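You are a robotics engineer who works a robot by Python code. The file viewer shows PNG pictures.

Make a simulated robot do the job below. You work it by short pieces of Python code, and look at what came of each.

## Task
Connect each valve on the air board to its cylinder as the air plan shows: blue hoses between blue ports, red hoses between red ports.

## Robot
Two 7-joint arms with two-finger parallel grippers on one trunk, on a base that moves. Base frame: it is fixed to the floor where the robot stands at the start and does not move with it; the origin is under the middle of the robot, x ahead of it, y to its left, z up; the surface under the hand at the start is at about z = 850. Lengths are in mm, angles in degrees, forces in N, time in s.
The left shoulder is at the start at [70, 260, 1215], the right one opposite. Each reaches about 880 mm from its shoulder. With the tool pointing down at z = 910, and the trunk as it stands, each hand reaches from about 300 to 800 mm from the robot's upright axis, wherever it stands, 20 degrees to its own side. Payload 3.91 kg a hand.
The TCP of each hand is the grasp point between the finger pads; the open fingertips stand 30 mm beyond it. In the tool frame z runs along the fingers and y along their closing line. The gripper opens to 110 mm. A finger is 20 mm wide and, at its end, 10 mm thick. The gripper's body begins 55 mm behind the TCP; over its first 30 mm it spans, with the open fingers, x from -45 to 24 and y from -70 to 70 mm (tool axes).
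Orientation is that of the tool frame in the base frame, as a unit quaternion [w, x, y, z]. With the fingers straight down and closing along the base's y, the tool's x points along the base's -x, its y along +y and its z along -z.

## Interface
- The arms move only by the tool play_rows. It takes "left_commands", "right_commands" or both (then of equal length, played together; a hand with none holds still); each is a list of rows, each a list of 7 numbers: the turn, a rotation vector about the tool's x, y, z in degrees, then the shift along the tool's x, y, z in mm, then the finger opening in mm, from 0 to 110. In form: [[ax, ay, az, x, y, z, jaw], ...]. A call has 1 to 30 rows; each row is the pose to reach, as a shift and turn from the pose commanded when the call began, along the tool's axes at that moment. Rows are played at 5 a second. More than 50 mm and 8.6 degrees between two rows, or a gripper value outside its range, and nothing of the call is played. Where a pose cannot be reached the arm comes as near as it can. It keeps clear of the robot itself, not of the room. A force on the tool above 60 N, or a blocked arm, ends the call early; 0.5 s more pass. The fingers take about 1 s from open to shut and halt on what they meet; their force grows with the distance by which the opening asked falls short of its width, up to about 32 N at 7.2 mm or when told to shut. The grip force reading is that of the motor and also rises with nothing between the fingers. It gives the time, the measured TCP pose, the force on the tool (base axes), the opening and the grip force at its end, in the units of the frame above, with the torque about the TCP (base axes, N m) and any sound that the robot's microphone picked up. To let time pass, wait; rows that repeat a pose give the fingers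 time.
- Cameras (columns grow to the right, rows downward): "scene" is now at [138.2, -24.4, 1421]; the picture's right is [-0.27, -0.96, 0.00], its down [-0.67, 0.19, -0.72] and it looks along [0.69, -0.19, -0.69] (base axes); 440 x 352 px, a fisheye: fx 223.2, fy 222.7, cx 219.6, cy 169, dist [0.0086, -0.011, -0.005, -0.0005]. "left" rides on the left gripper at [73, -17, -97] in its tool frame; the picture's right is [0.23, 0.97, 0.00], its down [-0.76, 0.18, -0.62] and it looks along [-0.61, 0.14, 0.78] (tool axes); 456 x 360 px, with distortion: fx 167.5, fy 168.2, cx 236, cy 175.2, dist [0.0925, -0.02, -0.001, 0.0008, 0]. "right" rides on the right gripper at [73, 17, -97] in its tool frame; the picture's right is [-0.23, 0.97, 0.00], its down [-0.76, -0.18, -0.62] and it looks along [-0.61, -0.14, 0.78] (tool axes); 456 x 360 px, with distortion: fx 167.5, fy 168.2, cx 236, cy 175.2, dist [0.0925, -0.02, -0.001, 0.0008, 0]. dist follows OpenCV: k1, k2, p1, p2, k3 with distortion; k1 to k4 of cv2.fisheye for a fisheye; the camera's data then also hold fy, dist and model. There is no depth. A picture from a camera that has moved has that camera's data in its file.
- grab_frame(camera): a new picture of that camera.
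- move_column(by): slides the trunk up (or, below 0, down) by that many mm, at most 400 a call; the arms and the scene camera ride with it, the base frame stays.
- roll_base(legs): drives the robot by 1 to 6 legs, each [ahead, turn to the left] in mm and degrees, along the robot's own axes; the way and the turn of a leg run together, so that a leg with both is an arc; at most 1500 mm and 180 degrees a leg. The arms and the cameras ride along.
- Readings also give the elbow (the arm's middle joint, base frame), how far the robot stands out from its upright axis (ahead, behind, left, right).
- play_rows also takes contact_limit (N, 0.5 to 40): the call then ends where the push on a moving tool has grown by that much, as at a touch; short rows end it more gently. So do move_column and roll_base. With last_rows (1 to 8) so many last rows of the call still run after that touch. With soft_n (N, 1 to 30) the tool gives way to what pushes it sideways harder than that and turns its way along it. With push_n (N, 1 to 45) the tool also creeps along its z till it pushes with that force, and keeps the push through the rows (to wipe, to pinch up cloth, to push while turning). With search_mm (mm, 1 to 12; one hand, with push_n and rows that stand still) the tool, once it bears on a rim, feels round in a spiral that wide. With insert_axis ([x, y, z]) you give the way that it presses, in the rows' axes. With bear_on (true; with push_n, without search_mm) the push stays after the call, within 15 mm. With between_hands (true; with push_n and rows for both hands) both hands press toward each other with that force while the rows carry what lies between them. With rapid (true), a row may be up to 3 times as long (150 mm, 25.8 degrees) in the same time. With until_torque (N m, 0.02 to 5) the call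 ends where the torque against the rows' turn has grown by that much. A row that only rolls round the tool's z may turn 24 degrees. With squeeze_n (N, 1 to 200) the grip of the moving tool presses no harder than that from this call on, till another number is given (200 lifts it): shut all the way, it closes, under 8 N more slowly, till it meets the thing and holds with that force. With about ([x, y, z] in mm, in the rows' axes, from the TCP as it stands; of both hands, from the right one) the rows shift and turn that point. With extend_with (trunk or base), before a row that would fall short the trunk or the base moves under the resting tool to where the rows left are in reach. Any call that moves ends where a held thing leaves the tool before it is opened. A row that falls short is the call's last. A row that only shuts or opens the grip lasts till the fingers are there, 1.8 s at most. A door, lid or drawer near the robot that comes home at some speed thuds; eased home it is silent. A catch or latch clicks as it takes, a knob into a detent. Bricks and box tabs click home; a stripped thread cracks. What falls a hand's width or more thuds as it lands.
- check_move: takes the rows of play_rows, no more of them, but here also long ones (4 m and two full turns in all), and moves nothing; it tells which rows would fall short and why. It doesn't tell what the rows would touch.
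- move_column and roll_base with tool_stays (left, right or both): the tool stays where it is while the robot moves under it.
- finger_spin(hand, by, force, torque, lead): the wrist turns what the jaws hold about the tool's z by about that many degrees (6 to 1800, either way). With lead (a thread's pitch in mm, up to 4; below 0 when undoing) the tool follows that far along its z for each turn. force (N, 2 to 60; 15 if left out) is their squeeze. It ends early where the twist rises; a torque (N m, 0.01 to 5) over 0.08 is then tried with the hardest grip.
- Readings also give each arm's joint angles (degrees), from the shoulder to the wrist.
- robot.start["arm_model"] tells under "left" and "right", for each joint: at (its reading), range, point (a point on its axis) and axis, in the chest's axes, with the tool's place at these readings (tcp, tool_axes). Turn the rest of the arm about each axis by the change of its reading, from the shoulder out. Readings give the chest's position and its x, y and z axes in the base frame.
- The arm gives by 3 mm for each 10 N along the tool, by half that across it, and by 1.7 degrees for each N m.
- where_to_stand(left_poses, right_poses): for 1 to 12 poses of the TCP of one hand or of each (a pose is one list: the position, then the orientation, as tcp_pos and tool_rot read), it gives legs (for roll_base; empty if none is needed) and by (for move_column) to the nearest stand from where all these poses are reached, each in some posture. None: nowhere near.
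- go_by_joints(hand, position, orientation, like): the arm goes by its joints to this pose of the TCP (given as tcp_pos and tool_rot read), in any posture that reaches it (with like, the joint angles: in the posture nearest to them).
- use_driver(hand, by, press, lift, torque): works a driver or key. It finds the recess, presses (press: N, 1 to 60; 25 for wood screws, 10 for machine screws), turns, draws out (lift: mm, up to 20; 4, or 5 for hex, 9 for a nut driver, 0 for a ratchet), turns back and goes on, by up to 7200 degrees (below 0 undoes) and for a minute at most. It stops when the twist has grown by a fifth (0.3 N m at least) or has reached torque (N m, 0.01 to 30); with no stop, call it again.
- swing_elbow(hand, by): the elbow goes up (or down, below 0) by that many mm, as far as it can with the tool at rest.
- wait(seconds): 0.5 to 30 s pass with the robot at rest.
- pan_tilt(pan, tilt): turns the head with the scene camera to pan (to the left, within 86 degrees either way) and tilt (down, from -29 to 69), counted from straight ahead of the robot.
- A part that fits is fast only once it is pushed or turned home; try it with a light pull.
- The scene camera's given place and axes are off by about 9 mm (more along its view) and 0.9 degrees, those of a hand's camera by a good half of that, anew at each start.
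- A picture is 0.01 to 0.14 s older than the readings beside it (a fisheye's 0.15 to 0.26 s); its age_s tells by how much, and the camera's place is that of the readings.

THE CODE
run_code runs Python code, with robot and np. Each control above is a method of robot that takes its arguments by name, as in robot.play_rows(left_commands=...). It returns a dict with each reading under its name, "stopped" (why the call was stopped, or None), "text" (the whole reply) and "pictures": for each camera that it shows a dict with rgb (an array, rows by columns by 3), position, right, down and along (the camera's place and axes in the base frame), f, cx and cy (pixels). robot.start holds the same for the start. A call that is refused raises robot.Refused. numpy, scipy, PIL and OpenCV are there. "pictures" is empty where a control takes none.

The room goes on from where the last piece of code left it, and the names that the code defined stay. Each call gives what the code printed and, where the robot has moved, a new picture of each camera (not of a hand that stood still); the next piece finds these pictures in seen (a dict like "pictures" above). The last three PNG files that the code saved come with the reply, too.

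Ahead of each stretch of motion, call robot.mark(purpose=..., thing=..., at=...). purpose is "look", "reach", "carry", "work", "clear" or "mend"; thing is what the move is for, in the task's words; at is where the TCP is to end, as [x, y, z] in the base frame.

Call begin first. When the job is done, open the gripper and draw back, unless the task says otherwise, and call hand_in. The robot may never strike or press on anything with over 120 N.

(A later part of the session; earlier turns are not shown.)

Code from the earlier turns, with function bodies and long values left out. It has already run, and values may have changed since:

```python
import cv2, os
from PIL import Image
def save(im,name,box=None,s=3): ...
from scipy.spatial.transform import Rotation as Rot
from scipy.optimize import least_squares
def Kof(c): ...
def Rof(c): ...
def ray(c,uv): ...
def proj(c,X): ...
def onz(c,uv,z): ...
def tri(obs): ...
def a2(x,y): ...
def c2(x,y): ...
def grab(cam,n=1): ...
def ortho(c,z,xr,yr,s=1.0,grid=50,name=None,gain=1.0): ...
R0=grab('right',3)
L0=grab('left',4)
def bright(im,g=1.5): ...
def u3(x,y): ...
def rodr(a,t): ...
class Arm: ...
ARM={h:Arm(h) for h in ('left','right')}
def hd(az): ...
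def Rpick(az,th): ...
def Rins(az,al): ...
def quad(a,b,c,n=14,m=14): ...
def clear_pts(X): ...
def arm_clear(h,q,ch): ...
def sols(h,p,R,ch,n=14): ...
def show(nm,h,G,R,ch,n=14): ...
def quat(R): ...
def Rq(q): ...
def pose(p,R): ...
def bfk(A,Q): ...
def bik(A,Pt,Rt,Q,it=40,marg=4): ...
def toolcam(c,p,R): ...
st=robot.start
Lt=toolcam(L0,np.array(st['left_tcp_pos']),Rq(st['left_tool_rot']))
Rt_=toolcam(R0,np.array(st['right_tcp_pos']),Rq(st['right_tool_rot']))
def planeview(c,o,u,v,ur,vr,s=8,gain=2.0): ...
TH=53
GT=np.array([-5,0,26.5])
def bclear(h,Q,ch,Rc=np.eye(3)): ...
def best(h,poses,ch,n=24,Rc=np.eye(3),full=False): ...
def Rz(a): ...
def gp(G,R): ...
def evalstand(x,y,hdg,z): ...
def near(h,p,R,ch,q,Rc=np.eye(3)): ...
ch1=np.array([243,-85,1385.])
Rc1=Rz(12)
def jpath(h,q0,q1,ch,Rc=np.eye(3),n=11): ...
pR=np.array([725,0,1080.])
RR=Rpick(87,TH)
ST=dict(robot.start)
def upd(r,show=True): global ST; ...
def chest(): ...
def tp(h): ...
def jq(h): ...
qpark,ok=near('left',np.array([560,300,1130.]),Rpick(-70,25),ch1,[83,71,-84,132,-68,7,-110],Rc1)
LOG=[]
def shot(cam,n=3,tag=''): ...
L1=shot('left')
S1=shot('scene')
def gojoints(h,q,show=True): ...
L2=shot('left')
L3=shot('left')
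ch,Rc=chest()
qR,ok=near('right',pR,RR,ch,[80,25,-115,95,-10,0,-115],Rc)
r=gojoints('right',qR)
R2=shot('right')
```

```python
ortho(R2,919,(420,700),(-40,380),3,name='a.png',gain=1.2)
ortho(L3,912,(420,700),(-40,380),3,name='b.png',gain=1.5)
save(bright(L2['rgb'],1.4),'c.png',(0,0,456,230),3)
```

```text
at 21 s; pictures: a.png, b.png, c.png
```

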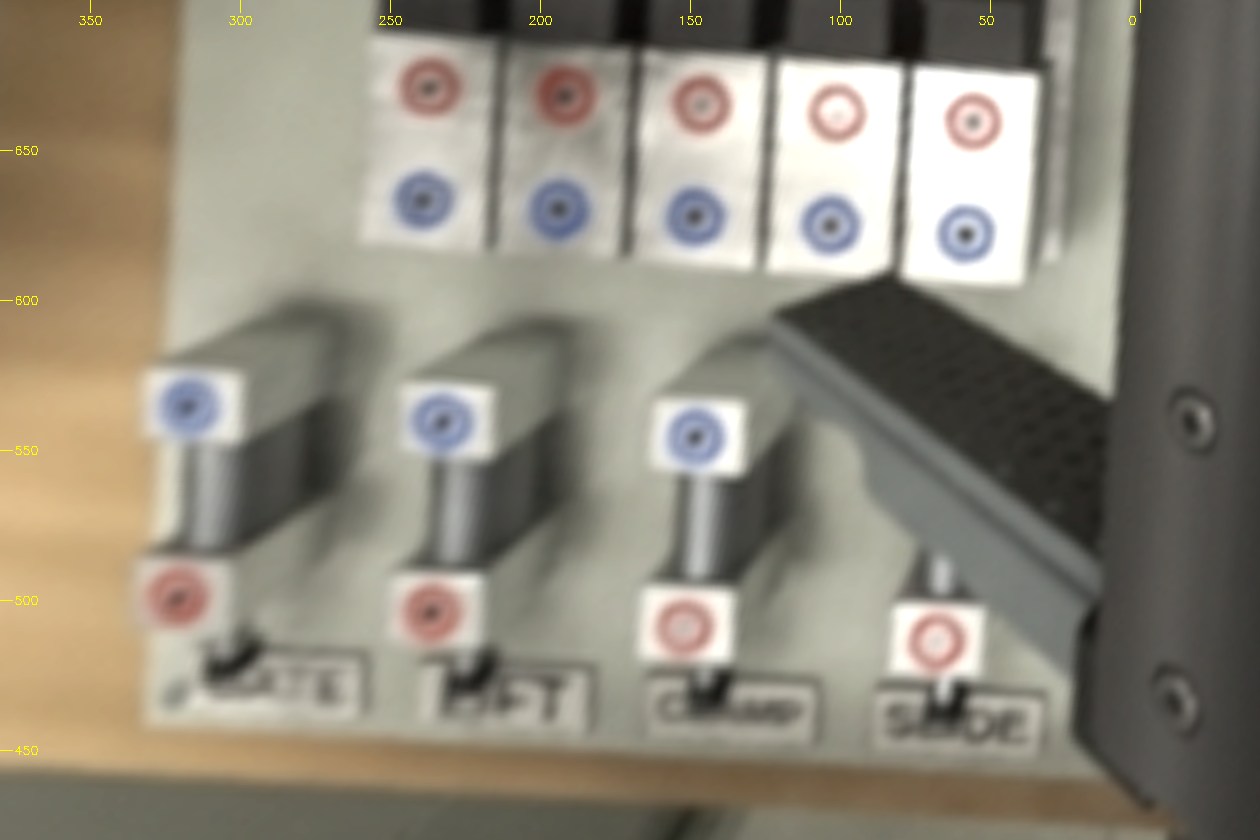

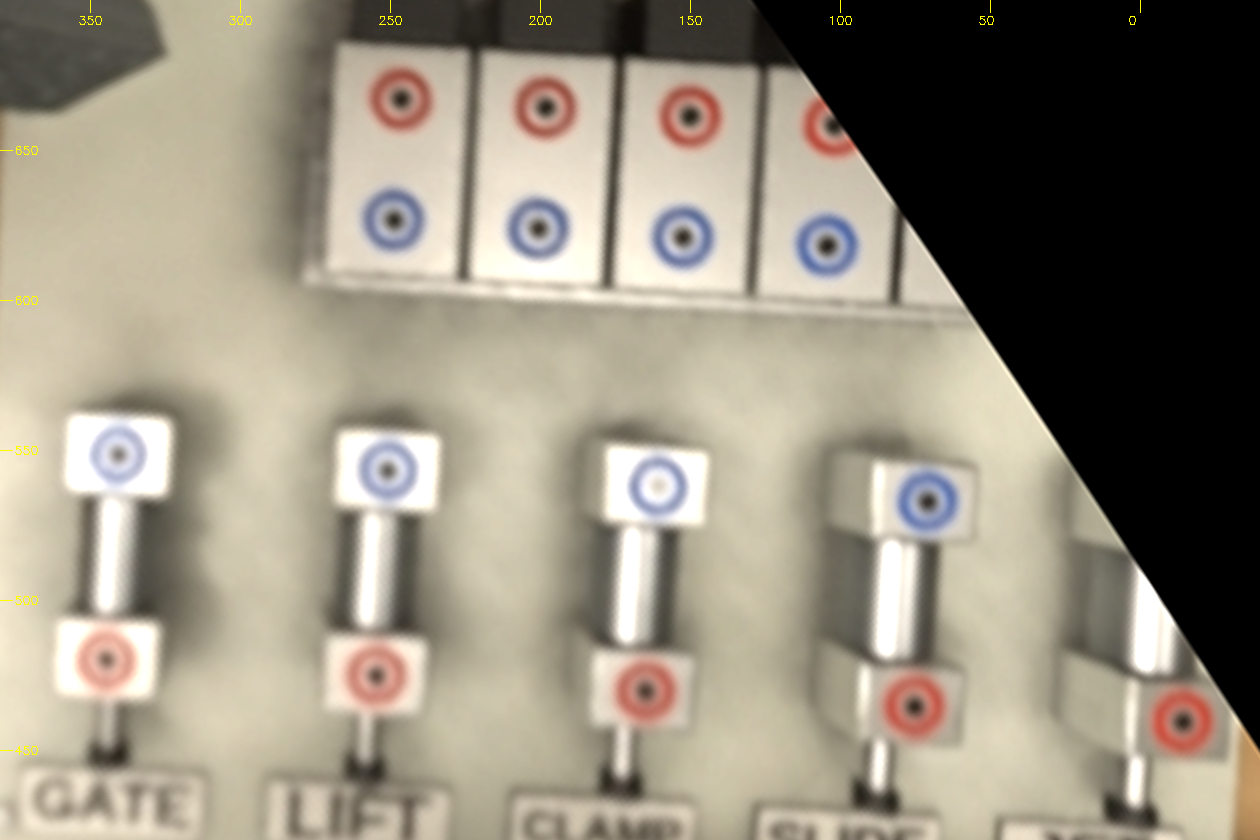

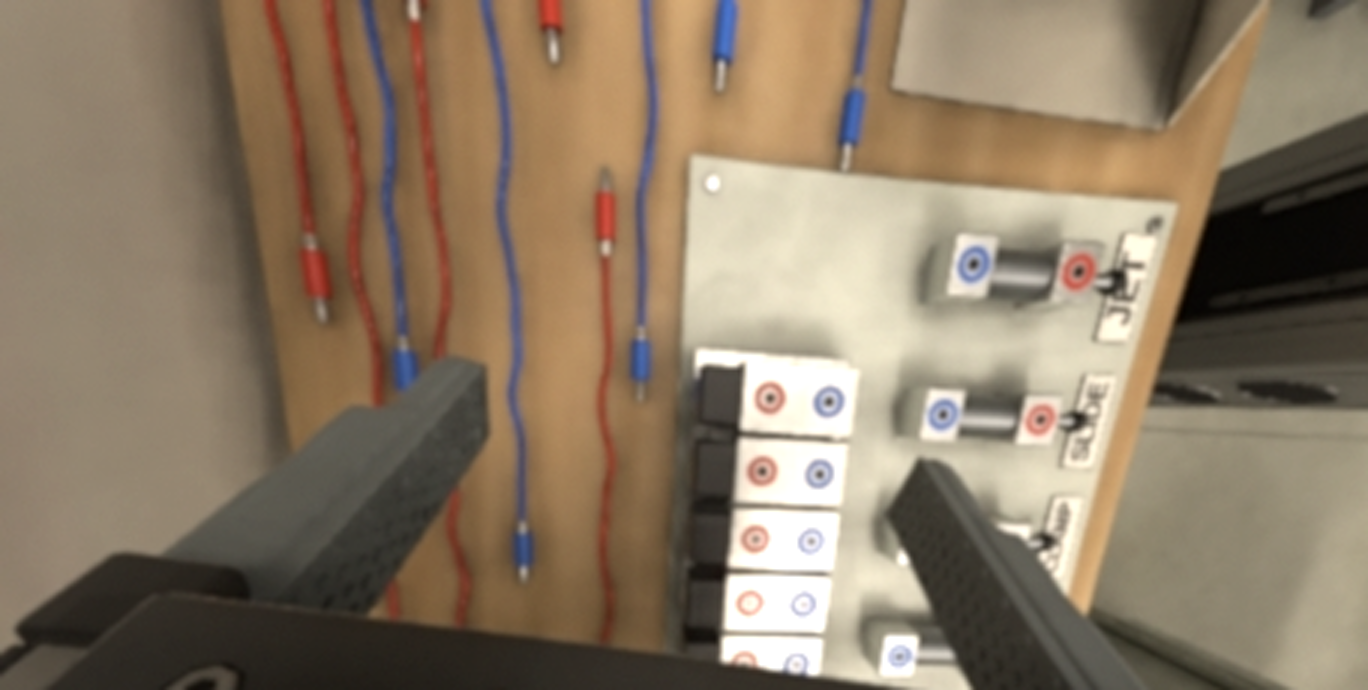

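```python
CYL=['GATE','LIFT','CLAMP','SLIDE','JET']
PORT={}
for i in range(5):
    PORT[f'V{i+1}B']=np.array([628-2.8*i,246-47.5*i,912.]);PORT[f'V{i+1}R']=np.array([668-2.8*i,244-47.5*i,912.])
    PORT[CYL[i]+'B']=np.array([550-5.3*i,338-89.5*i,905.]);PORT[CYL[i]+'R']=np.array([482-5.3*i,342-89.5*i,905.])
CAL={h:None for h in ('left','right')}
NOM={'left':(np.array([73,-17,-97.]),Rof(Lt)),'right':(np.array([73,17,-97.]),Rof(Rt_))}
def fix(c):
    """camera with calibrated mount"""
    if c['cam']=='scene' or CAL[c['cam']] is None: return c
    p,R=c['tp'];o,Rm=CAL[c['cam']];d=dict(c);d['position']=p+R@o;M=R@Rm
    d['right'],d['down'],d['along']=M.T;return d
def patch(c,o,u,v,hu,hv,s):
    us=(np.arange(int(2*hu*s)+1)-hu*s)/s;vs=(np.arange(int(2*hv*s)+1)-hv*s)/s;V,U=np.meshgrid(vs,us,indexing='ij')
    pts=np.array(o,float)+U.ravel()[:,None]*np.array(u,float)+V.ravel()[:,None]*np.array(v,float)
    uv=proj(c,pts).reshape(U.shape+(2,)).astype(np.float32)
    return cv2.remap(c['rgb'],uv[...,0],uv[...,1],cv2.INTER_CUBIC)
def colmap(im,col):
    f=im.astype(np.float32);s=f.sum(2)/3+25
    return np.clip(((f[...,0]-np.maximum(f[...,1],f[...,2])) if col=='R' else (f[...,2]-np.maximum(f[...,0],f[...,1])*.5-f[...,0]*.5))/s,-.1,None)
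def visible(c,X,m=6):
    Y=(X-c['position'])@Rof(c)
    if Y[2]<0.42*np.linalg.norm(Y): return False
    u,v=proj(c,X);H,W=c['rgb'].shape[:2];return m<u<W-m and m<v<H-m
def findport(c,X,col,rng_=14,s=4):
    if not visible(c,X): return None
    h=13;im=patch(c,X,(0,-1,0),(-1,0,0),h+rng_,h+rng_,s);m=colmap(im,col)
    px=np.linalg.norm(X-c['position'])/c['f']
    g=(np.arange(2*h*s+1)-h*s)/s;rr=np.hypot(*np.meshgrid(g,g))
    T=cv2.GaussianBlur(((rr>6.2)&(rr<10)).astype(np.float32),(0,0),max(.6,px*.9)*s)
    cc=cv2.matchTemplate(m,T,cv2.TM_CCOEFF_NORMED);i,j=np.unravel_index(cc.argmax(),cc.shape)
    if not(0<i<cc.shape[0]-1 and 0<j<cc.shape[1]-1): return None
    di=.5*(cc[i-1,j]-cc[i+1,j])/(cc[i-1,j]-2*cc[i,j]+cc[i+1,j]);dj=.5*(cc[i,j-1]-cc[i,j+1])/(cc[i,j-1]-2*cc[i,j]+cc[i,j+1])
    Xn=X+np.array([-((i+di)/s-rng_),-((j+dj)/s-rng_),0])
    return proj(c,Xn),float(cc[i,j]),Xn
def detect(c,rng_=14,thr=.85,names=None):
    f=fix(c);o={}
    for k,X in PORT.items():
        if names is not None and k not in names: continue
        r=findport(f,X,k[-1],rng_)
        if r and r[1]>thr and visible(f,r[2],8): o[k]=r[0]
    c['det']=o;return o
for c in (L0,L2,L3,R2):
    o=detect(c,22,.8);print(c['cam'],len(o),{k:(onz(c,v,PORT[k][2])-PORT[k])[:2].round().tolist() for k,v in o.items()})
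```

```text
left 12 {'GATEB': [-16.0, -2.0], 'GATER': [-17.0, -1.0], 'LIFTB': [-16.0, -4.0], 'LIFTR': [-17.0, -4.0], 'V3B': [-15.0, -5.0], 'CLAMPB': [-16.0, -7.0], 'CLAMPR': [-18.0, -7.0], 'V4B': [-15.0, -6.0], 'V4R': [-15.0, -7.0], 'SLIDEB': [-17.0, -10.0], 'V5B': [-15.0, -7.0], 'V5R': [-15.0, -8.0]}
left 13 {'V2B': [-3.0, -1.0], 'V2R': [-3.0, -1.0], 'LIFTB': [-3.0, -3.0], 'V3B': [-3.0, -1.0], 'V3R': [-3.0, -2.0], 'V4B': [-3.0, -2.0], 'V4R': [-3.0, -2.0], 'SLIDEB': [-3.0, -7.0], 'SLIDER': [-4.0, -7.0], 'V5B': [-4.0, -2.0], 'V5R': [-3.0, -3.0], 'JETB': [-4.0, -9.0], 'JETR': [-5.0, -9.0]}
left 16 {'V1B': [-1.0, 3.0], 'V1R': [-1.0, 3.0], 'GATEB': [-2.0, 4.0], 'GATER': [-4.0, 4.0], 'V2B': [-1.0, 2.0], 'V2R': [-1.0, 2.0], 'LIFTB': [-2.0, 1.0], 'LIFTR': [-4.0, 2.0], 'V3B': [-1.0, 2.0], 'V3R': [-1.0, 1.0], 'CLAMPB': [-3.0, -1.0], 'CLAMPR': [-4.0, -1.0], 'V4B': [-1.0, 1.0], 'SLIDEB': [-2.0, -3.0], 'SLIDER': [-4.0, -2.0], 'JETR': [-4.0, -4.0]}
right 15 {'V1B': [3.0, -0.0], 'V1R': [1.0, -0.0], 'GATER': [7.0, -3.0], 'V2B': [2.0, 1.0], 'V2R': [1.0, 1.0], 'LIFTB': [5.0, -2.0], 'V3B': [2.0, 2.0], 'V3R': [1.0, 2.0], 'CLAMPB': [5.0, -2.0], 'CLAMPR': [7.0, -1.0], 'V4B': [2.0, 3.0], 'V4R': [1.0, 3.0], 'SLIDER': [7.0, -0.0], 'V5B': [3.0, 4.0], 'V5R': [1.0, 4.0]}
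at 21 s; pictures: none, as the robot has not moved
```

```python
FING={'left':[((-10,-55,30),u3(488,435)),((10,-55,30),u3(486,366)),((-10,55,30),u3(890,515)),((10,55,30),u3(921,462))],
      'right':[((-10,-55,30),u3(553,497)),((10,-55,30),u3(533,452)),((-10,55,30),u3(921,422)),((10,55,30),u3(921,364))]}
def ports_of(b):
    x,y,yaw,zv,zc,pv,dv,cx,cy,pc,dc=b;R=Rz(yaw);o={}
    for i in range(5):
        o[f'V{i+1}B']=R@[0,-pv*i,0]+[x,y,zv];o[f'V{i+1}R']=R@[dv,-pv*i,0]+[x,y,zv]
        o[CYL[i]+'B']=R@[cx,cy-pc*i,0]+[x,y,zc];o[CYL[i]+'R']=R@[cx-dc,cy-pc*i,0]+[x,y,zc]
    return o
BP=np.array([627,247,-3.4,912,905,48,40,-85,88,91,70.])
def pj(Y,c):
    x=Y[:,0]/Y[:,2];y=Y[:,1]/Y[:,2];k1,k2,p1,p2,_=c['dist'];r2=x*x+y*y;f=1+k1*r2+k2*r2*r2
    return np.c_[c['f']*(x*f+2*p1*x*y+p2*(r2+2*x*x))+c['cx'],c['fy']*(y*f+p1*(r2+2*y*y)+2*p2*x*y)+c['cy']]
CP=np.zeros(12)
def camof(h,cp):
    k=0 if h=='left' else 6;return NOM[h][0]+cp[k:k+3],NOM[h][1]@Rot.from_rotvec(np.radians(cp[k+3:k+6])).as_matrix()
def BA(wf=1/1.5,verbose=True):
    global BP,CP,PORT
    ims=[c for c in LOG if len(c.get('det',{}))>0 and c['cam']!='scene'][-40:]
    def res(v,rep=False):
        Pp=ports_of(v[:11]);cp=v[11:23];out=[cp/np.tile([4,4,4,.5,.5,.5],2)]
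        for i,c in enumerate(ims):
            d=v[23+6*i:29+6*i];o,Rm=camof(c['cam'],cp);p,R=c['tp']
            R=Rot.from_rotvec(np.radians(d[3:])).as_matrix()@R;p=p+d[:3]
            X=np.array([Pp[k] for k in c['det']]);e=pj((X-p-R@o)@(R@Rm),c)-np.array(list(c['det'].values()))
            sg=c.get('sg',[.5,.5,.5,.1,.1,.1]);out+= [e.ravel()/.2,d/sg]
            if rep and i>=len(ims)-8: print(c['cam'],c.get('tag',''),len(X),'rms %.2f'%np.sqrt((e**2).mean()),np.round(d,2).tolist())
        for h in FING:
            o,Rm=camof(h,cp);e=pj((np.array([f[0] for f in FING[h]])-o)@Rm,L0)-np.array([f[1] for f in FING[h]]);out.append(e.ravel()*wf)
            if rep: print(h,'fingers',e.round(1).tolist())
        return np.concatenate(out)
    s=least_squares(res,np.r_[BP,CP,np.zeros(6*len(ims))],loss='soft_l1',f_scale=2,x_scale='jac')
    BP,CP=s.x[:11],s.x[11:23];PORT=ports_of(BP)
    for h in CAL: CAL[h]=camof(h,CP)
    if verbose:
        res(s.x,True);sd=np.sqrt(np.diag(np.linalg.inv(s.jac.T@s.jac)))
        print('board',BP.round(2).tolist(),'sd',sd[:5].round(1));print('cams',CP.round(2).tolist(),'sd',sd[11:23].round(1))
L0['sg']=L2['sg']=[2,2,.7,.12,.12,.2]
BA(0.01);BA()
```

```text
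left  12 rms 0.04 [0.79, 0.28, -0.2, 0.04, -0.0, 0.06]
left  13 rms 0.07 [0.0, -0.14, -0.35, 0.04, -0.06, 0.06]
left  16 rms 0.05 [-0.02, 0.05, 0.21, -0.04, 0.01, -0.02]
right  15 rms 0.07 [-0.03, -0.06, 0.07, -0.0, 0.01, 0.01]
left fingers [[2.7, -0.5], [2.3, -1.7], [-5.3, -2.6], [-5.0, -3.9]]
right fingers [[3.9, 1.2], [1.5, -1.2], [-3.3, 3.2], [-2.7, 0.6]]
board [621.83, 249.54, -3.51, 906.14, 898.25, 47.91, 39.96, -83.92, 87.85, 91.85, 69.71] sd [1.4 1.4 0.2 3.4 3.4]
cams [-5.57, 1.06, 3.94, -0.3, 0.61, 0.19, 1.37, -1.82, -7.83, -0.33, -0.44, -0.15] sd [1.7 1.4 3.2 0.1 0.1 0.2 3.  2.3 2.9 0.2 0.2 0.2]
left  12 rms 0.05 [0.98, -0.46, -0.28, 0.04, -0.01, 0.06]
left  13 rms 0.07 [-0.67, 1.6, -0.26, 0.05, -0.05, 0.05]
left  16 rms 0.05 [-0.04, 0.08, 0.34, -0.04, 0.01, -0.03]
right  15 rms 0.07 [0.02, -0.15, -0.05, -0.01, 0.01, 0.01]
left fingers [[1.0, 1.4], [0.4, -0.9], [-1.5, 0.1], [-0.4, -1.9]]
right fingers [[1.7, 1.1], [-1.3, -2.0], [-0.8, 2.0], [0.0, -1.7]]
board [622.39, 249.29, -3.55, 901.79, 893.88, 47.6, 39.71, -83.38, 87.26, 91.27, 69.29] sd [0.7 0.7 0.2 1.3 1.4]
cams [-7.62, 0.29, 10.37, -0.33, 0.61, 0.22, -2.11, -2.5, -3.06, -0.37, -0.38, -0.13] sd [0.8 0.6 1.1 0.1 0.1 0.2 1.  0.9 1.2 0.2 0.2 0.2]
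at 21 s; pictures: none, as the robot has not moved
```

```python
def BA(wf=0.0,verbose=True):
    global BP,CP,PORT
    ims=[c for c in LOG if len(c.get('det',{}))>0 and c['cam']!='scene']
    if len(ims)>36: ims=ims[:14]+ims[-22:]
    def res(v,rep=False):
        Pp=ports_of(v[:11]);cp=v[11:23];out=[cp/np.tile([4,4,4,.5,.5,.5],2),(v[[5,6,10]]-[48,40,70])/.15]
        for i,c in enumerate(ims):
            d=v[23+6*i:29+6*i];o,Rm=camof(c['cam'],cp);p,R=c['tp']
            R=Rot.from_rotvec(np.radians(d[3:])).as_matrix()@R;p=p+d[:3]
            X=np.array([Pp[k] for k in c['det']]);e=pj((X-p-R@o)@(R@Rm),c)-np.array(list(c['det'].values()))
            sg=c.get('sg',[.5,.5,.5,.1,.1,.1]);out+= [e.ravel()/.15,d/sg]
            if rep and i>=len(ims)-8: print(c['cam'],c.get('tag',''),len(X),'rms %.2f'%np.sqrt((e**2).mean()),np.round(d,2).tolist())
        return np.concatenate(out)
    s=least_squares(res,np.r_[BP,CP,np.zeros(6*len(ims))],loss='soft_l1',f_scale=2,x_scale='jac',max_nfev=15)
    BP,CP=s.x[:11],s.x[11:23];PORT=ports_of(BP)
    for h in CAL: CAL[h]=camof(h,CP)
    if verbose:
        res(s.x,True);sd=np.sqrt(np.diag(np.linalg.inv(s.jac.T@s.jac)))
        print('board',BP.round(2).tolist(),'sd',sd[:5].round(1));print('cams',CP.round(2).tolist(),'sd',sd[11:23].round(1))
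BA()
def top(c,X,half=50,s=6,gain=1.3,marks=()):
    im=bright(patch(fix(c) if 'cam' in c else c,X,(0,-1,0),(-1,0,0),half,half,s),gain)
    for a in range(-half//10*10,half+1,10):
        for b in range(-half//10*10,half+1,10): cv2.circle(im,(int((a+half)*s),int((b+half)*s)),3 if a==b==0 else 1,(255,255,0),-1)
    for M in marks: cv2.drawMarker(im,(int((X[1]-M[1]+half)*s),int((X[0]-M[0]+half)*s)),(0,255,0),cv2.MARKER_CROSS,10,1)
    return im
Image.fromarray(np.hstack([top(c,(730,25,857)) for c in (L2,R2)])).save('a.png')
Image.fromarray(np.hstack([top(L2,X) for X in ((670,-150,857),(750,-60,857))])).save('b.png')
```

```text
left  12 rms 0.04 [0.57, 0.57, -0.15, 0.04, -0.01, 0.07]
left  13 rms 0.07 [0.37, -0.64, -0.39, 0.04, -0.06, 0.06]
left  16 rms 0.04 [-0.03, 0.07, 0.21, -0.04, 0.01, -0.02]
right  15 rms 0.07 [-0.02, -0.06, 0.07, -0.0, 0.01, 0.01]
board [622.03, 249.27, -3.51, 905.65, 897.71, 48.02, 40.04, -84.11, 88.07, 92.07, 69.93] sd [1.3 1.3 0.2 3.2 3.2]
cams [-5.17, 0.98, 3.73, -0.32, 0.6, 0.19, 1.11, -1.32, -8.72, -0.35, -0.43, -0.15] sd [1.5 1.3 3.1 0.1 0.1 0.2 2.9 2.  2.1 0.1 0.2 0.2]
at 21 s; pictures: a.png, b.png
```

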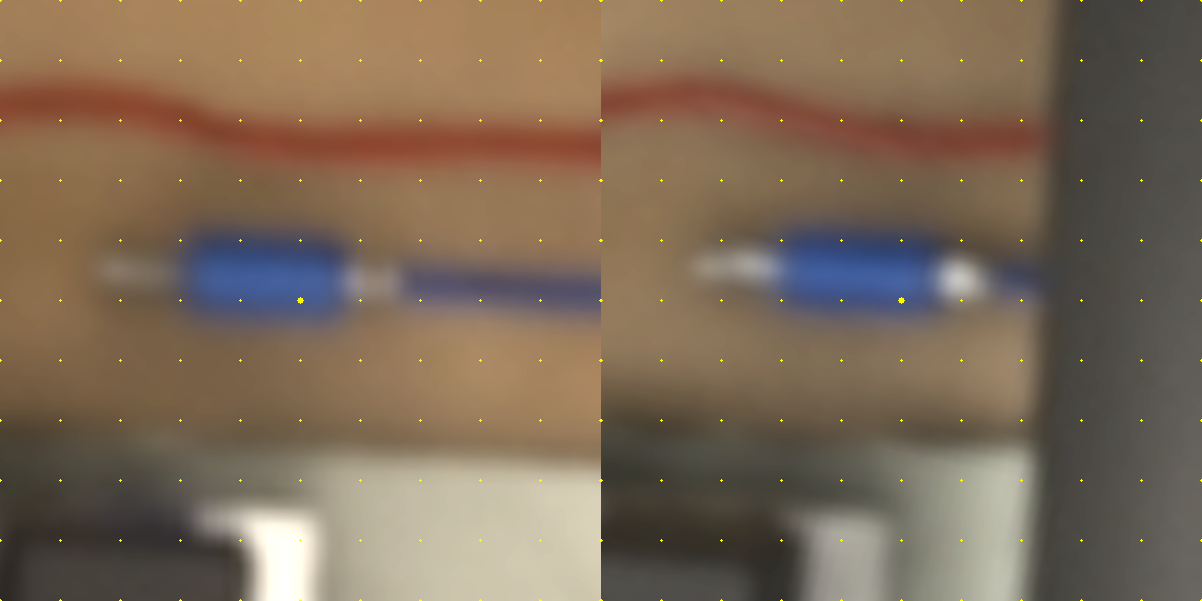

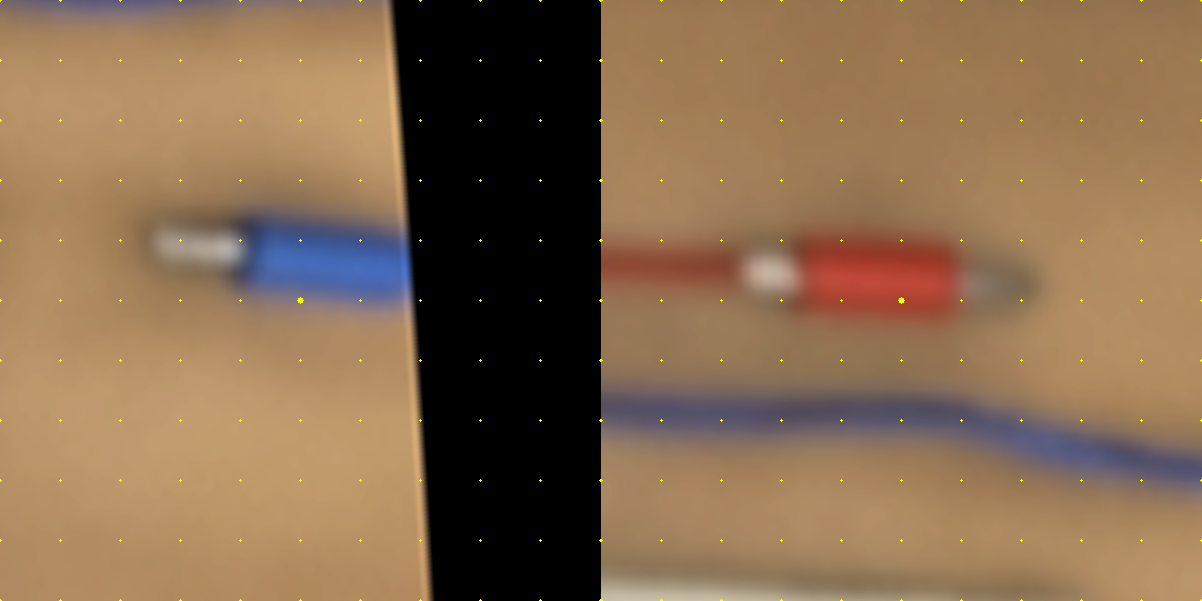

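```python
from scipy.interpolate import PchipInterpolator,CubicSpline
from scipy.spatial.transform import Slerp
from scipy.ndimage import gaussian_filter1d
def dense(h,wps,v=45,w=8,sm=.6):
    p,R=tp(h);j=JAW[h];W=[(p,R,j)]
    for a in wps: W.append((np.array(a[0],float),a[1] if a[1] is not None else W[-1][1],a[2] if len(a)>2 and a[2] is not None else W[-1][2]))
    s=[0]
    for a,b in zip(W[:-1],W[1:]): s.append(s[-1]+max(np.linalg.norm(b[0]-a[0])/v,np.degrees(Rot.from_matrix(a[1].T@b[1]).magnitude())/w,.05))
    s=np.array(s);u=np.linspace(0,s[-1],400)
    Pp=np.array([np.interp(u,s,[a[0][k] for a in W]) for k in range(3)]).T
    q=Slerp(s,Rot.from_matrix([a[1] for a in W]))(u).as_quat()
    for i in range(1,len(q)):
        if q[i]@q[i-1]<0:q[i]*=-1
    J=np.interp(u,s,[a[2] for a in W])
    if len(W)>2 and sm>0:
        sg=min(sm/s[-1]*400,60);n=int(3*sg)+1
        def smo(A):
            B=np.r_[2*A[0]-A[n:0:-1],A,2*A[-1]-A[-2:-n-2:-1]];return gaussian_filter1d(B,sg,axis=0)[n:-n]
        Pp=smo(Pp);q=smo(q)
    return s[-1],Pp,q,J
def sample(D,n,ease=1.5):
    T,Pp,q,J=D;t=np.linspace(0,1,400);e=min(.45,ease/n)
    vel=np.minimum(1,np.minimum(t,1-t)/e+.15);c=np.cumsum(vel);c=(c-c[0])/(c[-1]-c[0])
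    idx=np.interp(np.arange(1,n+1)/n,t,c)*399
    f=lambda A:np.array([np.interp(idx,np.arange(400),A[:,k]) for k in range(A.shape[1])]).T
    return f(Pp),Rot.from_quat(f(q)).as_matrix(),f(J[:,None])[:,0]
def torows(h,Ps,Rs,Js,base=None):
    p,R=base or tp(h)
    return [[*map(float,np.degrees(Rot.from_matrix(R.T@b).as_rotvec())),*map(float,R.T@(a-p)),float(np.clip(j,0,110))] for a,b,j in zip(Ps,Rs,Js)]
def predict(h,Ps,Rs,q=None):
    ch,Rc=chest();q=jq(h) if q is None else q;Q=[];oks=[]
    for a,b in zip(Ps,Rs):
        q,ok=ARM[h].ik(Rc.T@(a-ch),Rc.T@b,q,30,marg=1);Q.append(q);oks.append(ok)
    Q=np.array(Q);c,e=bclear(h,Q,ch,Rc);return Q,np.array(oks),c,e
JAW={'left':110.,'right':110.}
def move(left=None,right=None,v=45,w=8,dry=False,sm=.6,hold=0,show=True,**kw):
    D={h:dense(h,wp,v,w,sm) for h,wp in (('left',left),('right',right)) if wp}
    n=int(np.ceil(max(d[0] for d in D.values())+1.3));n=max(n,2)
    Sx={h:sample(d,n) for h,d in D.items()}
    for h,(Ps,Rs,Js) in Sx.items():
        Q,ok,c,e=predict(h,Ps,Rs)
        if dry or not ok.all() or c[:,:2].min()<5: print('pred',h,n,'rows ok',ok.all(),'minclr',c.min(0).round(),'q',Q[-1].round(),'elb',e[-1].round(),'jmarg',np.minimum(Q-ARM[h].rg[:,0],ARM[h].rg[:,1]-Q).min(0).round())
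    if dry:
        k=np.unique(np.linspace(0,n-1,min(n,30)).round().astype(int))
        print(robot.check_move(**{h+'_commands':torows(h,s[0][k],s[1][k],s[2][k]) for h,s in Sx.items()})['text']);return
    parts=np.array_split(np.arange(n),int(np.ceil((n+hold)/30)));base={h:tp(h) for h in Sx}
    for pi,k in enumerate(parts):
        cmd={h+'_commands':torows(h,s[0][k],s[1][k],s[2][k],base[h]) for h,s in Sx.items()}
        if hold and pi==len(parts)-1: cmd={a:b+[b[-1]]*hold for a,b in cmd.items()}
        r=robot.play_rows(**cmd,**kw);upd(r,False)
        for h,s in Sx.items(): JAW[h]=float(s[2][k[-1]]);base[h]=(s[0][k[-1]],s[1][k[-1]])
        if r['stopped']: break
    if show:
        for h,s in Sx.items():
            p,R=tp(h);ch,Rc=chest();c,e=bclear(h,jq(h)[None],ch,Rc)
            print(h,p,'err',(p-s[0][-1]).round(1),np.degrees(Rot.from_matrix(R@s[1][-1].T).as_rotvec()).round(1),'q',jq(h).round(),'elb',np.round(ST[h+'_elbow']),'clr',c[0].round(),'F',ST[h+'_wrist_force'],'w',ST[h+'_gripper_width'],ST[h+'_grasp_force'])
        print('t',r['time_s'],'stopped',r['stopped'],'chest z',ST['chest position'][2],{k:v for k,v in r.items() if k not in robot.start and k!='pictures'})
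    return r
Rg=Rpick(86.5,TH);G=np.array([733,27,857.])
pre=G+[0,0,55]-Rg@GT
move(right=[(pre,Rg,30)],dry=True)
robot.mark(purpose='reach',thing='blue hose',at=list(G-Rg@GT))
r=move(right=[(pre,Rg,30)],v=35)
R3=shot('right');print(len(detect(R3,8)))
```

```text
pred right 5 rows ok True minclr [106. 580. 216. 126. 125.] q [  64.   26. -112.   92.   -4.   -5. -116.] elb [ 698. -399. 1221.] jmarg [ 92.  49.  35.  34.  70. 103.  56.]
every row is in reach
right [733.8   9.9 932.1] err [1.9 1.  0.2] [-0.2  0.1  0.1] q [  65.   26. -113.   92.   -4.   -5. -116.] elb [ 702. -395. 1224.] clr [108. 578. 217. 127. 138.] F [0.4, -0.3, -0.4] w 29.7 0.1
t 22.3 stopped None chest z 1383.3 {"right joints allow a turn about the tool's z of": [340.0, -70.0]}
16
at 22 s; pictures: scene, right
```

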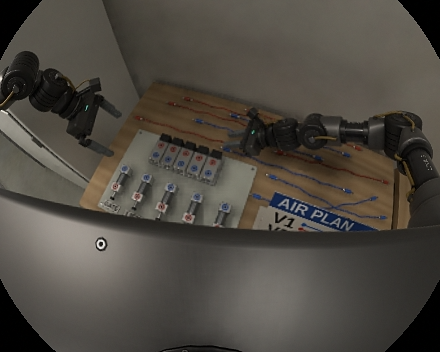

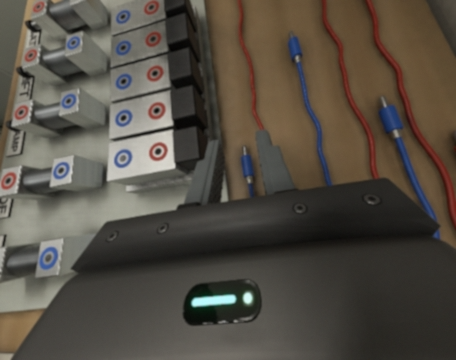

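```python
r=robot.grab_frame(camera='right');print({k:v for k,v in r.items() if k!='pictures'})
np.set_printoptions(precision=4)
for c in LOG:
    if c['cam']!='scene':
        t=toolcam(c,*c['tp']);print(c['cam'],t['position'].round(2),t['right'],t['along'])
np.set_printoptions(precision=1)
save(bright(R3['rgb'],1.5),'a.png',(170,90,330,230),7)
```

```text
{'stopped': None, 'text': 'taken', 'taken': ''}
left [ 73.3 -16.9 -97.1] [0.226  0.9741 0.0002] [-0.6054  0.1402  0.7835]
right [ 72.77  16.34 -96.07] [-0.2291  0.9734  0.0004] [-0.6072 -0.1433  0.7815]
left [ 73.68 -16.43 -97.8 ] [0.2284 0.9736 0.0001] [-0.6063  0.1422  0.7824]
right [ 73.05  15.22 -97.51] [-0.2268  0.9739  0.0007] [-0.6067 -0.1418  0.7823]
left [ 74.6  -16.64 -98.46] [0.2262 0.9741 0.0013] [-0.6085  0.1402  0.781 ]
left [  72.64  -16.29 -100.27] [0.2279 0.9737 0.0001] [-0.6066  0.1419  0.7822]
right [ 73.43  16.78 -99.26] [-0.2277  0.9738  0.0024] [-0.6061 -0.1437  0.7822]
right [ 72.11  16.2  -98.45] [-0.2246  0.9744 -0.0003] [-0.6083 -0.1401  0.7812]
at 22 s; pictures: a.png
```

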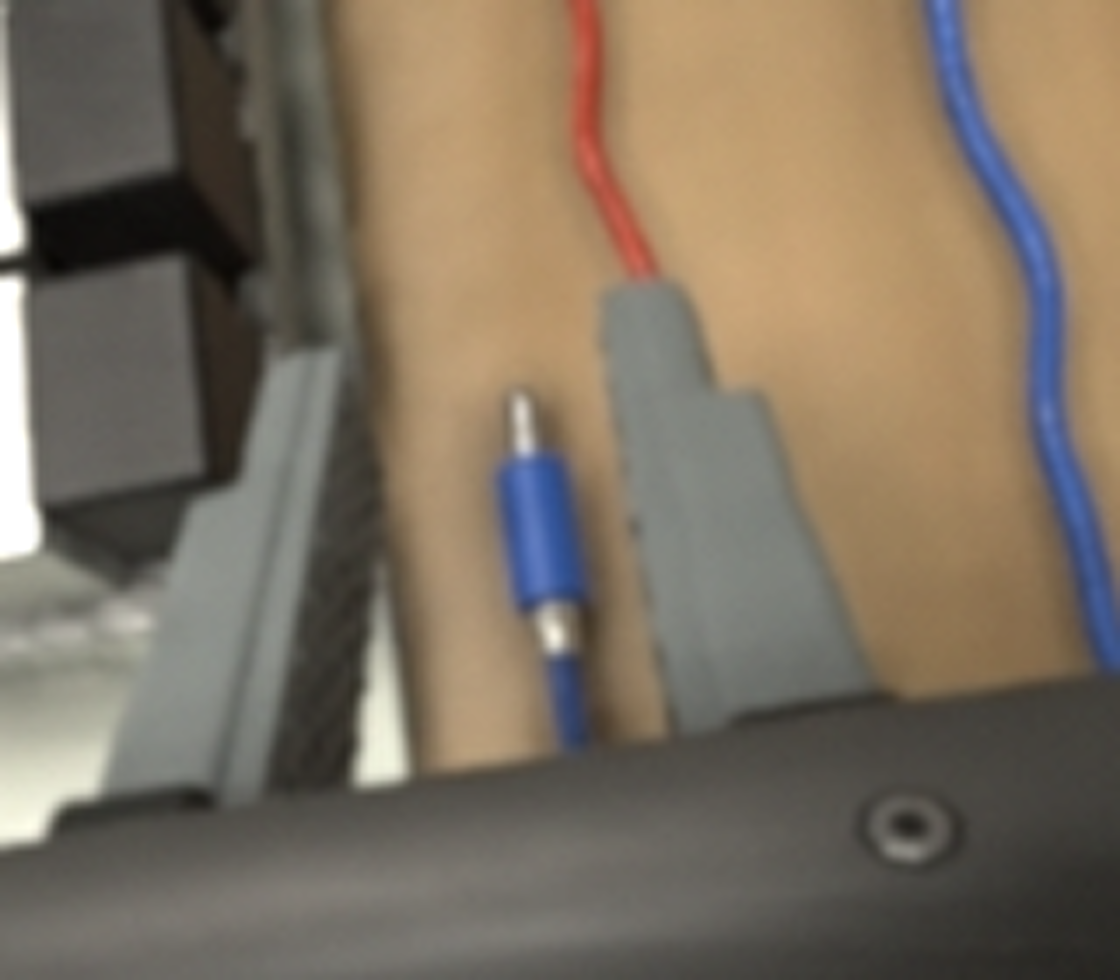

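```python
for h in ('left','right'):
    ts=[toolcam(c,*c['tp']) for c in LOG if c['cam']==h]
    NOM[h]=(np.array([73,-17 if h=='left' else 17,-97.]),Rot.from_matrix([Rof(t) for t in ts]).mean().as_matrix())
def camtool(c):
    o,Rm=NOM[c['cam']];R=Rof(c)@Rm.T;return c['position']-R@o,R
for c in LOG:
    if c['cam']!='scene': c['tp_r']=c['tp'];c['tp_c']=camtool(c)
for key_ in ('tp_r','tp_c'):
    for c in LOG:
        if c['cam']!='scene': c['tp']=c[key_]
    print(key_);BA()
```

```text
tp_r
left  12 rms 0.04 [0.6, 0.49, -0.18, 0.04, -0.01, 0.07]
left  13 rms 0.07 [0.37, -0.52, -0.39, 0.04, -0.06, 0.05]
left  16 rms 0.04 [-0.04, 0.06, 0.22, -0.05, 0.01, -0.02]
right  15 rms 0.07 [-0.08, -0.14, 0.25, 0.02, 0.06, -0.0]
right  16 rms 0.04 [0.05, 0.08, -0.17, -0.03, -0.04, 0.01]
board [622.03, 249.36, -3.49, 905.87, 897.94, 48.01, 40.02, -84.05, 88.03, 92.03, 69.92] sd [1.3 1.2 0.2 3.1 3.1]
cams [-5.16, 0.94, 3.68, -0.21, 0.58, 0.23, 1.27, -1.33, -8.33, -0.39, -0.45, -0.09] sd [1.5 1.3 3.1 0.1 0.1 0.2 2.9 1.9 2.  0.1 0.1 0.2]
tp_c
left  12 rms 0.06 [-0.52, 1.05, 0.54, -0.01, -0.07, 0.13]
left  13 rms 0.07 [0.11, 0.42, -0.07, 0.01, 0.01, 0.06]
left  16 rms 0.05 [0.05, -0.05, -0.31, -0.05, -0.01, -0.05]
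right  15 rms 0.07 [-0.1, -0.34, -0.37, -0.07, -0.04, 0.01]
right  16 rms 0.04 [0.07, 0.3, 0.47, 0.06, 0.06, 0.0]
board [620.53, 250.18, -3.4, 906.52, 898.56, 48.09, 40.06, -84.17, 88.14, 92.14, 69.95] sd [1.4 1.3 0.2 3.3 3.3]
cams [-5.4, 1.83, 4.7, -0.19, 0.52, 0.12, 2.64, -1.81, -6.71, -0.4, -0.48, -0.12] sd [1.5 1.4 3.2 0.1 0.1 0.2 3.  1.9 2.1 0.1 0.1 0.2]
at 22 s; pictures: none, as the robot has not moved
```

```python
def avgpose(a,b): return (a[0]+b[0])/2,Rot.from_matrix([a[1],b[1]]).mean().as_matrix()
for c in LOG:
    if c['cam']!='scene':
        c['tp']=avgpose(c['tp_r'],c['tp_c'])
def shot(cam,n=3,tag=''):
    c=grab(cam,n);c['cam']=cam;c['tag']=tag
    if cam!='scene': c['tp']=avgpose(tp(cam),camtool(c));c['jaw']=ST[cam+'_gripper_width']
    LOG.append(c);return c
BA()
def raycyl(o,D,a,t,s0,s1,r):
    """first hit distance of rays (o,D) on a capped cylinder along t from a+s0 t to a+s1 t"""
    w=o-a;dt=D@t;wt=w@t;Dp=D-dt[:,None]*t;wp=w-wt*t
    A=(Dp*Dp).sum(1);B=Dp@wp;disc=B*B-A*(wp@wp-r*r);ok=disc>0;sq=np.sqrt(np.maximum(disc,0))
    l0=(-B-sq)/A;l1=(-B+sq)/A;dt=np.where(np.abs(dt)<1e-9,1e-9,dt)
    m0=(s0-wt)/dt;m1=(s1-wt)/dt;lo=np.maximum(l0,np.minimum(m0,m1));hi=np.minimum(l1,np.maximum(m0,m1))
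    return np.where(ok&(lo<hi),lo,np.inf)
def raybox(o,D,lo,hi):
    a=(np.array(lo)-o)/D;b=(np.array(hi)-o)/D;n=np.minimum(a,b).max(1);f=np.maximum(a,b).min(1);return np.where(n<f,n,np.inf)
PL=dict(L=26.,r=7.,pin=15.,rp=3.,col=9.,rc=4.,rh=3.)
def chroma(im,col):
    f=im.astype(np.float32);s=f.sum(2)/3+15
    return ((f[...,0]-f[...,1]*1.0-0*f[...,2])/s if col=='R' else (f[...,2]-f[...,0])/s)
class Win:
    def __init__(s,c,X,half,ss=3):
        u,v=proj(c,X);H,W=c['rgb'].shape[:2];s.c=c;s.ss=ss
        s.u0,s.u1,s.v0,s.v1=max(0,int(u-half)),min(W,int(u+half)),max(0,int(v-half)),min(H,int(v+half))
        us=s.u0+(np.arange((s.u1-s.u0)*ss)+.5)/ss-.5;vs=s.v0+(np.arange((s.v1-s.v0)*ss)+.5)/ss-.5
        U,V=np.meshgrid(us,vs);s.sh=U.shape;s.D=ray(c,np.c_[U.ravel(),V.ravel()]);s.im=c['rgb'][s.v0:s.v1,s.u0:s.u1]
    def down(s,m,sg=.75):
        m=cv2.GaussianBlur(m.reshape(s.sh).astype(np.float32),(0,0),sg*s.ss);return cv2.resize(m,(s.u1-s.u0,s.v1-s.v0),interpolation=cv2.INTER_AREA)
def parts(o,D,C,t,pl=None):
    pl=pl or PL;h=pl['L']/2
    return np.array([raycyl(o,D,C,t,-h,h,pl['r']),raycyl(o,D,C,t,h,h+pl['pin'],pl['rp']),raycyl(o,D,C,t,-h-pl['col'],-h,pl['rc']),raycyl(o,D,C,t,-h-pl['col']-14,-h-pl['col'],pl['rh'])])
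def outline(c,C,t,im,u0,v0,s,color=(0,255,0)):
    h=PL['L']/2;e1=np.cross(t,[.3,.5,.81]);e1/=np.linalg.norm(e1);e2=np.cross(t,e1);a=np.linspace(0,2*np.pi,24)
    for s0,s1,r in ((-h,h,PL['r']),(h,h+PL['pin'],PL['rp']),(-h-PL['col'],-h,PL['rc'])):
        X=np.vstack([C+t*k+r*(np.outer(np.cos(a),e1)+np.outer(np.sin(a),e2)) for k in (s0,s1)])
        uv=(proj(c,X)-[u0,v0]+.5)*s-.5;cv2.polylines(im,[cv2.convexHull(uv.round().astype(np.int32))],True,color,1)
ZP=857.
def fitlying(c,X,az,col,z=None,free=False,sz=420):
    z=z or ZP;f=fix(c);X=np.array([X[0],X[1],z]);dist=np.linalg.norm(X-f['position']);W=Win(f,X,max(14,42*f['f']/dist*1.15));m=chroma(W.im,col)
    def cost(v,ret=False):
        pl=dict(PL,L=v[3],r=v[4]) if free else PL
        C=np.array([v[0],v[1],z]);t=hd(v[2]);d=parts(f['position'],W.D,C,t,pl);k=d.argmin(0);hit=np.isfinite(d.min(0))
        a=W.down(hit&(k==0));b=W.down(hit&(k==3));e=W.down(hit&((k==1)|(k==2)))
        w=W.down(np.isfinite(raycyl(f['position'],W.D,C,t,-30,32,11.5)))
        A=np.c_[np.ones(a.size),a.ravel(),b.ravel(),e.ravel()];ww=w.ravel();co=np.linalg.lstsq(A*ww[:,None],m.ravel()*ww,rcond=None)[0]
        rs=(A@co-m.ravel())*ww;mu=(m.ravel()*ww**2).sum()/(ww**2).sum()
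        return (rs@rs)/(((m.ravel()-mu)*ww)**2).sum()+(1 if co[1]<0 else 0)
    from scipy.optimize import minimize
    v0=np.array([X[0],X[1],az]+([PL['L'],PL['r']] if free else []),float)
    # coarse start: blob centre
    im=patch(f,X,(0,-1,0),(-1,0,0),22,22,2);mm=cv2.GaussianBlur(cv2.morphologyEx(chroma(im,col),cv2.MORPH_OPEN,cv2.getStructuringElement(cv2.MORPH_ELLIPSE,(17,17))),(0,0),10)
    i,j=np.unravel_index(mm.argmax(),mm.shape);v0[0]+=22-i/2;v0[1]+=22-j/2
    sim=np.vstack([v0,v0+np.diag([2,2,8,2,.7][:len(v0)])])
    s=minimize(cost,v0,method='Nelder-Mead',options=dict(initial_simplex=sim,xatol=.08,fatol=1e-4,maxfev=260))
    C=np.array([s.x[0],s.x[1],z]);k=sz/W.im.shape[0];im=bright(cv2.resize(W.im,None,fx=k,fy=k,interpolation=cv2.INTER_CUBIC),1.4);outline(f,C,hd(s.x[2]),im,W.u0,W.v0,k)
    return C,s.x[2],s.fun,im,s.x
def row(ims,name):
    H=max(i.shape[0] for i in ims);Image.fromarray(np.hstack([np.pad(i,((0,H-i.shape[0]),(0,4),(0,0))) for i in ims])).save(name)
o=[fitlying(c,(734,31),87,'B',free=fr) for c,fr in ((R3,True),(R3,False),(L2,False))]
for a in o: print(a[4].round(2).tolist(),a[2])
row([a[3] for a in o],'a.png')
def tcam(c): return toolcam(fix(c),*c['tp'])
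T3=tcam(R3)
def z7(x,y): return (170+(x+.5)/7-.5,90+(y+.5)/7-.5)
def onplane(c,uv,k,val):
    d=ray(c,uv);return c['position']+d*(val-c['position'][k])/d[k]
print('tip corners at x=10:',onplane(T3,z7(335,349),0,10),onplane(T3,z7(276,356),0,10),onplane(T3,z7(606,289),0,10),onplane(T3,z7(680,282),0,10))
print('steps',onplane(T3,z7(238,490),0,10),onplane(T3,z7(188,505),0,10),onplane(T3,z7(718,392),0,10),onplane(T3,z7(762,395),0,10))
for h,c in (('left',L0),('right',R0)):
    T=tcam(c);print(h,[onplane(T,f[1],0,f[0][0]) for f in FING[h]])
```

```text
left  12 rms 0.05 [0.03, 0.77, 0.17, 0.02, -0.04, 0.1]
left  13 rms 0.07 [0.24, -0.06, -0.23, 0.02, -0.03, 0.06]
left  16 rms 0.04 [0.01, 0.0, -0.04, -0.05, 0.0, -0.03]
right  15 rms 0.07 [-0.09, -0.24, -0.07, -0.02, 0.01, 0.0]
right  16 rms 0.04 [0.06, 0.19, 0.14, 0.02, 0.01, 0.01]
board [621.27, 249.77, -3.44, 906.18, 898.23, 48.05, 40.04, -84.11, 88.08, 92.09, 69.93] sd [1.3 1.3 0.2 3.2 3.2]
cams [-5.29, 1.39, 4.2, -0.2, 0.55, 0.17, 1.95, -1.57, -7.51, -0.39, -0.47, -0.11] sd [1.5 1.3 3.1 0.1 0.1 0.2 2.9 1.9 2.  0.1 0.1 0.2]
[733.81, 31.91, 87.04, 25.06, 6.53] 0.025496302645788612
[733.8, 31.96, 87.02] 0.0378196689289738
[733.73, 30.87, 87.43] 0.025044996433538982
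tip corners at x=10: [ 10.  -18.5  34.6] [ 10.  -26.8  36.2] [10.  16.9 34.7] [10.  25.8 32.1]
steps [ 10.  -26.9   4.7] [ 10.  -32.5   3.6] [10.  26.2  5. ] [10.  30.3  2.6]
left [array([-10. , -56.4,  28.9]), array([ 10. , -55.4,  27. ]), array([-10. ,  59.9,  28.2]), array([10. , 58.2, 25.8])]
right [array([-10. , -60.1,  34.6]), array([ 10. , -56.1,  29.4]), array([-10. ,  59.5,  35.3]), array([10. , 57.7, 31.5])]
at 22 s; pictures: a.png
```

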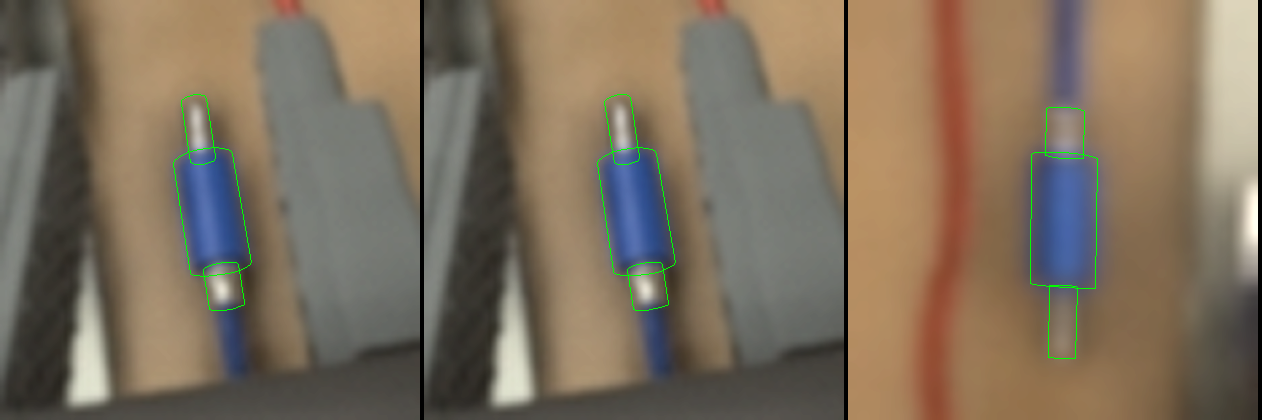

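```python
PL.update(L=25.,r=6.5);ZP=856.5
GT=np.array([-10+6.5*np.sin(np.radians(TH)),0,34.3-6.5*np.cos(np.radians(TH))]);print(GT)
C,az,_,_,_=fitlying(R3,(734,31),87,'B')
Rg=Rpick(az,TH);F=C-4*hd(az);pg=F-Rg@GT
def setpose(h,p,R): ST[h+'_tcp_pos']=list(p);ST[h+'_tool_rot']=quat(R)
setpose('right',*R3['tp'])
robot.mark(purpose='reach',thing='blue hose',at=list(pg))
r=move(right=[(pg+[0,0,20],Rg,20),(pg+[0,0,7],Rg,20)],v=25,sm=.3)
R4=shot('right');detect(R4,6)
setpose('right',*R4['tp']);p0,_=tp('right')
r=move(right=[(pg+[0,0,-5],Rg,20)],v=1.5,contact_limit=2.5)
print(r['text']);print(pg)
R5=shot('right');detect(R5,6)
save(bright(R5['rgb'],1.5),'a.png',(170,90,330,230),7)
```

```text
[-4.8  0.  30.4]
right [731.5   5.3 886.6] err [-1.  -1.3  1. ] [-0.2  0.1 -0.4] q [  60.   24. -114.   84.   -1.   -1. -119.] elb [ 688. -385. 1194.] clr [ 88. 583. 204.  81. 140.] F [-0.6, -0.3, 0.0] w 19.7 0.0
t 23.6 stopped None chest z 1383.3 {"right joints allow a turn about the tool's z of": [360.0, -70.0]}
right [733.1   8.1 875.9] err [0.6 1.5 2.3] [-0.1 -0.   0.1] q [  59.   23. -114.   81.   -1.    0. -120.] elb [ 681. -381. 1188.] clr [ 83. 581. 199.  70. 140.] F [-0.3, 0.0, 0.7] w 19.7 0.3
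t 26.2 stopped stopped in row 10 (right hand): the force on the tool changed by as much as was asked; the commanded pose now lies on the row's line, as far along as the tool got chest z 1383.2 {"right joints allow a turn about the tool's z of": [360.0, -70.0], 'stopped in row 10 (right hand)': "the force on the tool changed by as much as was asked; the commanded pose now lies on the row's line, as far along as the tool got"}
time_s: 26.2
left_tcp_pos: [561.3, 302.9, 1129.7]
left_tool_rot: [0.125, 0.8, -0.56, 0.176]
left_wrist_force: [-0.3, -0.1, 0.2]
left_wrist_torque: [0.01, 0.0, -0.02]
left_gripper_width: 110.0
left_grasp_force: 0.0
left_joint angles: [80.5, 69.6, -80.3, 130.4, -69.5, 7.2, -110.4]
left_elbow: [342.1, 555.4, 1361.6]
right_tcp_pos: [733.1, 8.1, 875.9]
right_tool_rot: [-0.307, 0.649, 0.617, 0.323]
right_wrist_force: [-0.3, 0.0, 0.7]
right_wrist_torque: [0.02, 0.0, 0.01]
right_gripper_width: 19.7
right_grasp_force: 0.3
right_joint angles: [58.8, 23.2, -113.7, 81.4, -0.8, 0.4, -119.7]
right_elbow: [681.4, -380.7, 1187.6]
right joints allow a turn about the tool's z of: [360.0, -70.0]
trunk travel left (down, up): [-894.0, 46.0]
robot x, y, heading: [239.9, -84.1, 12.0]
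stands out: [547.0, 284.0, 675.0, 464.0]
chest position: [240.8, -82.7, 1383.2]
chest axes: [[0.9782, 0.2077, 0.0], [-0.2077, 0.9782, -0.0001], [0.0, 0.0001, 1.0]]
head pan, tilt: [4.9, 65.9]
stopped in row 10 (right hand): the force on the tool changed by as much as was asked; the commanded pose now lies on the row's line, as far along as the tool got
[732.5   6.6 878.6]
at 26 s; pictures: scene, right, a.png
```

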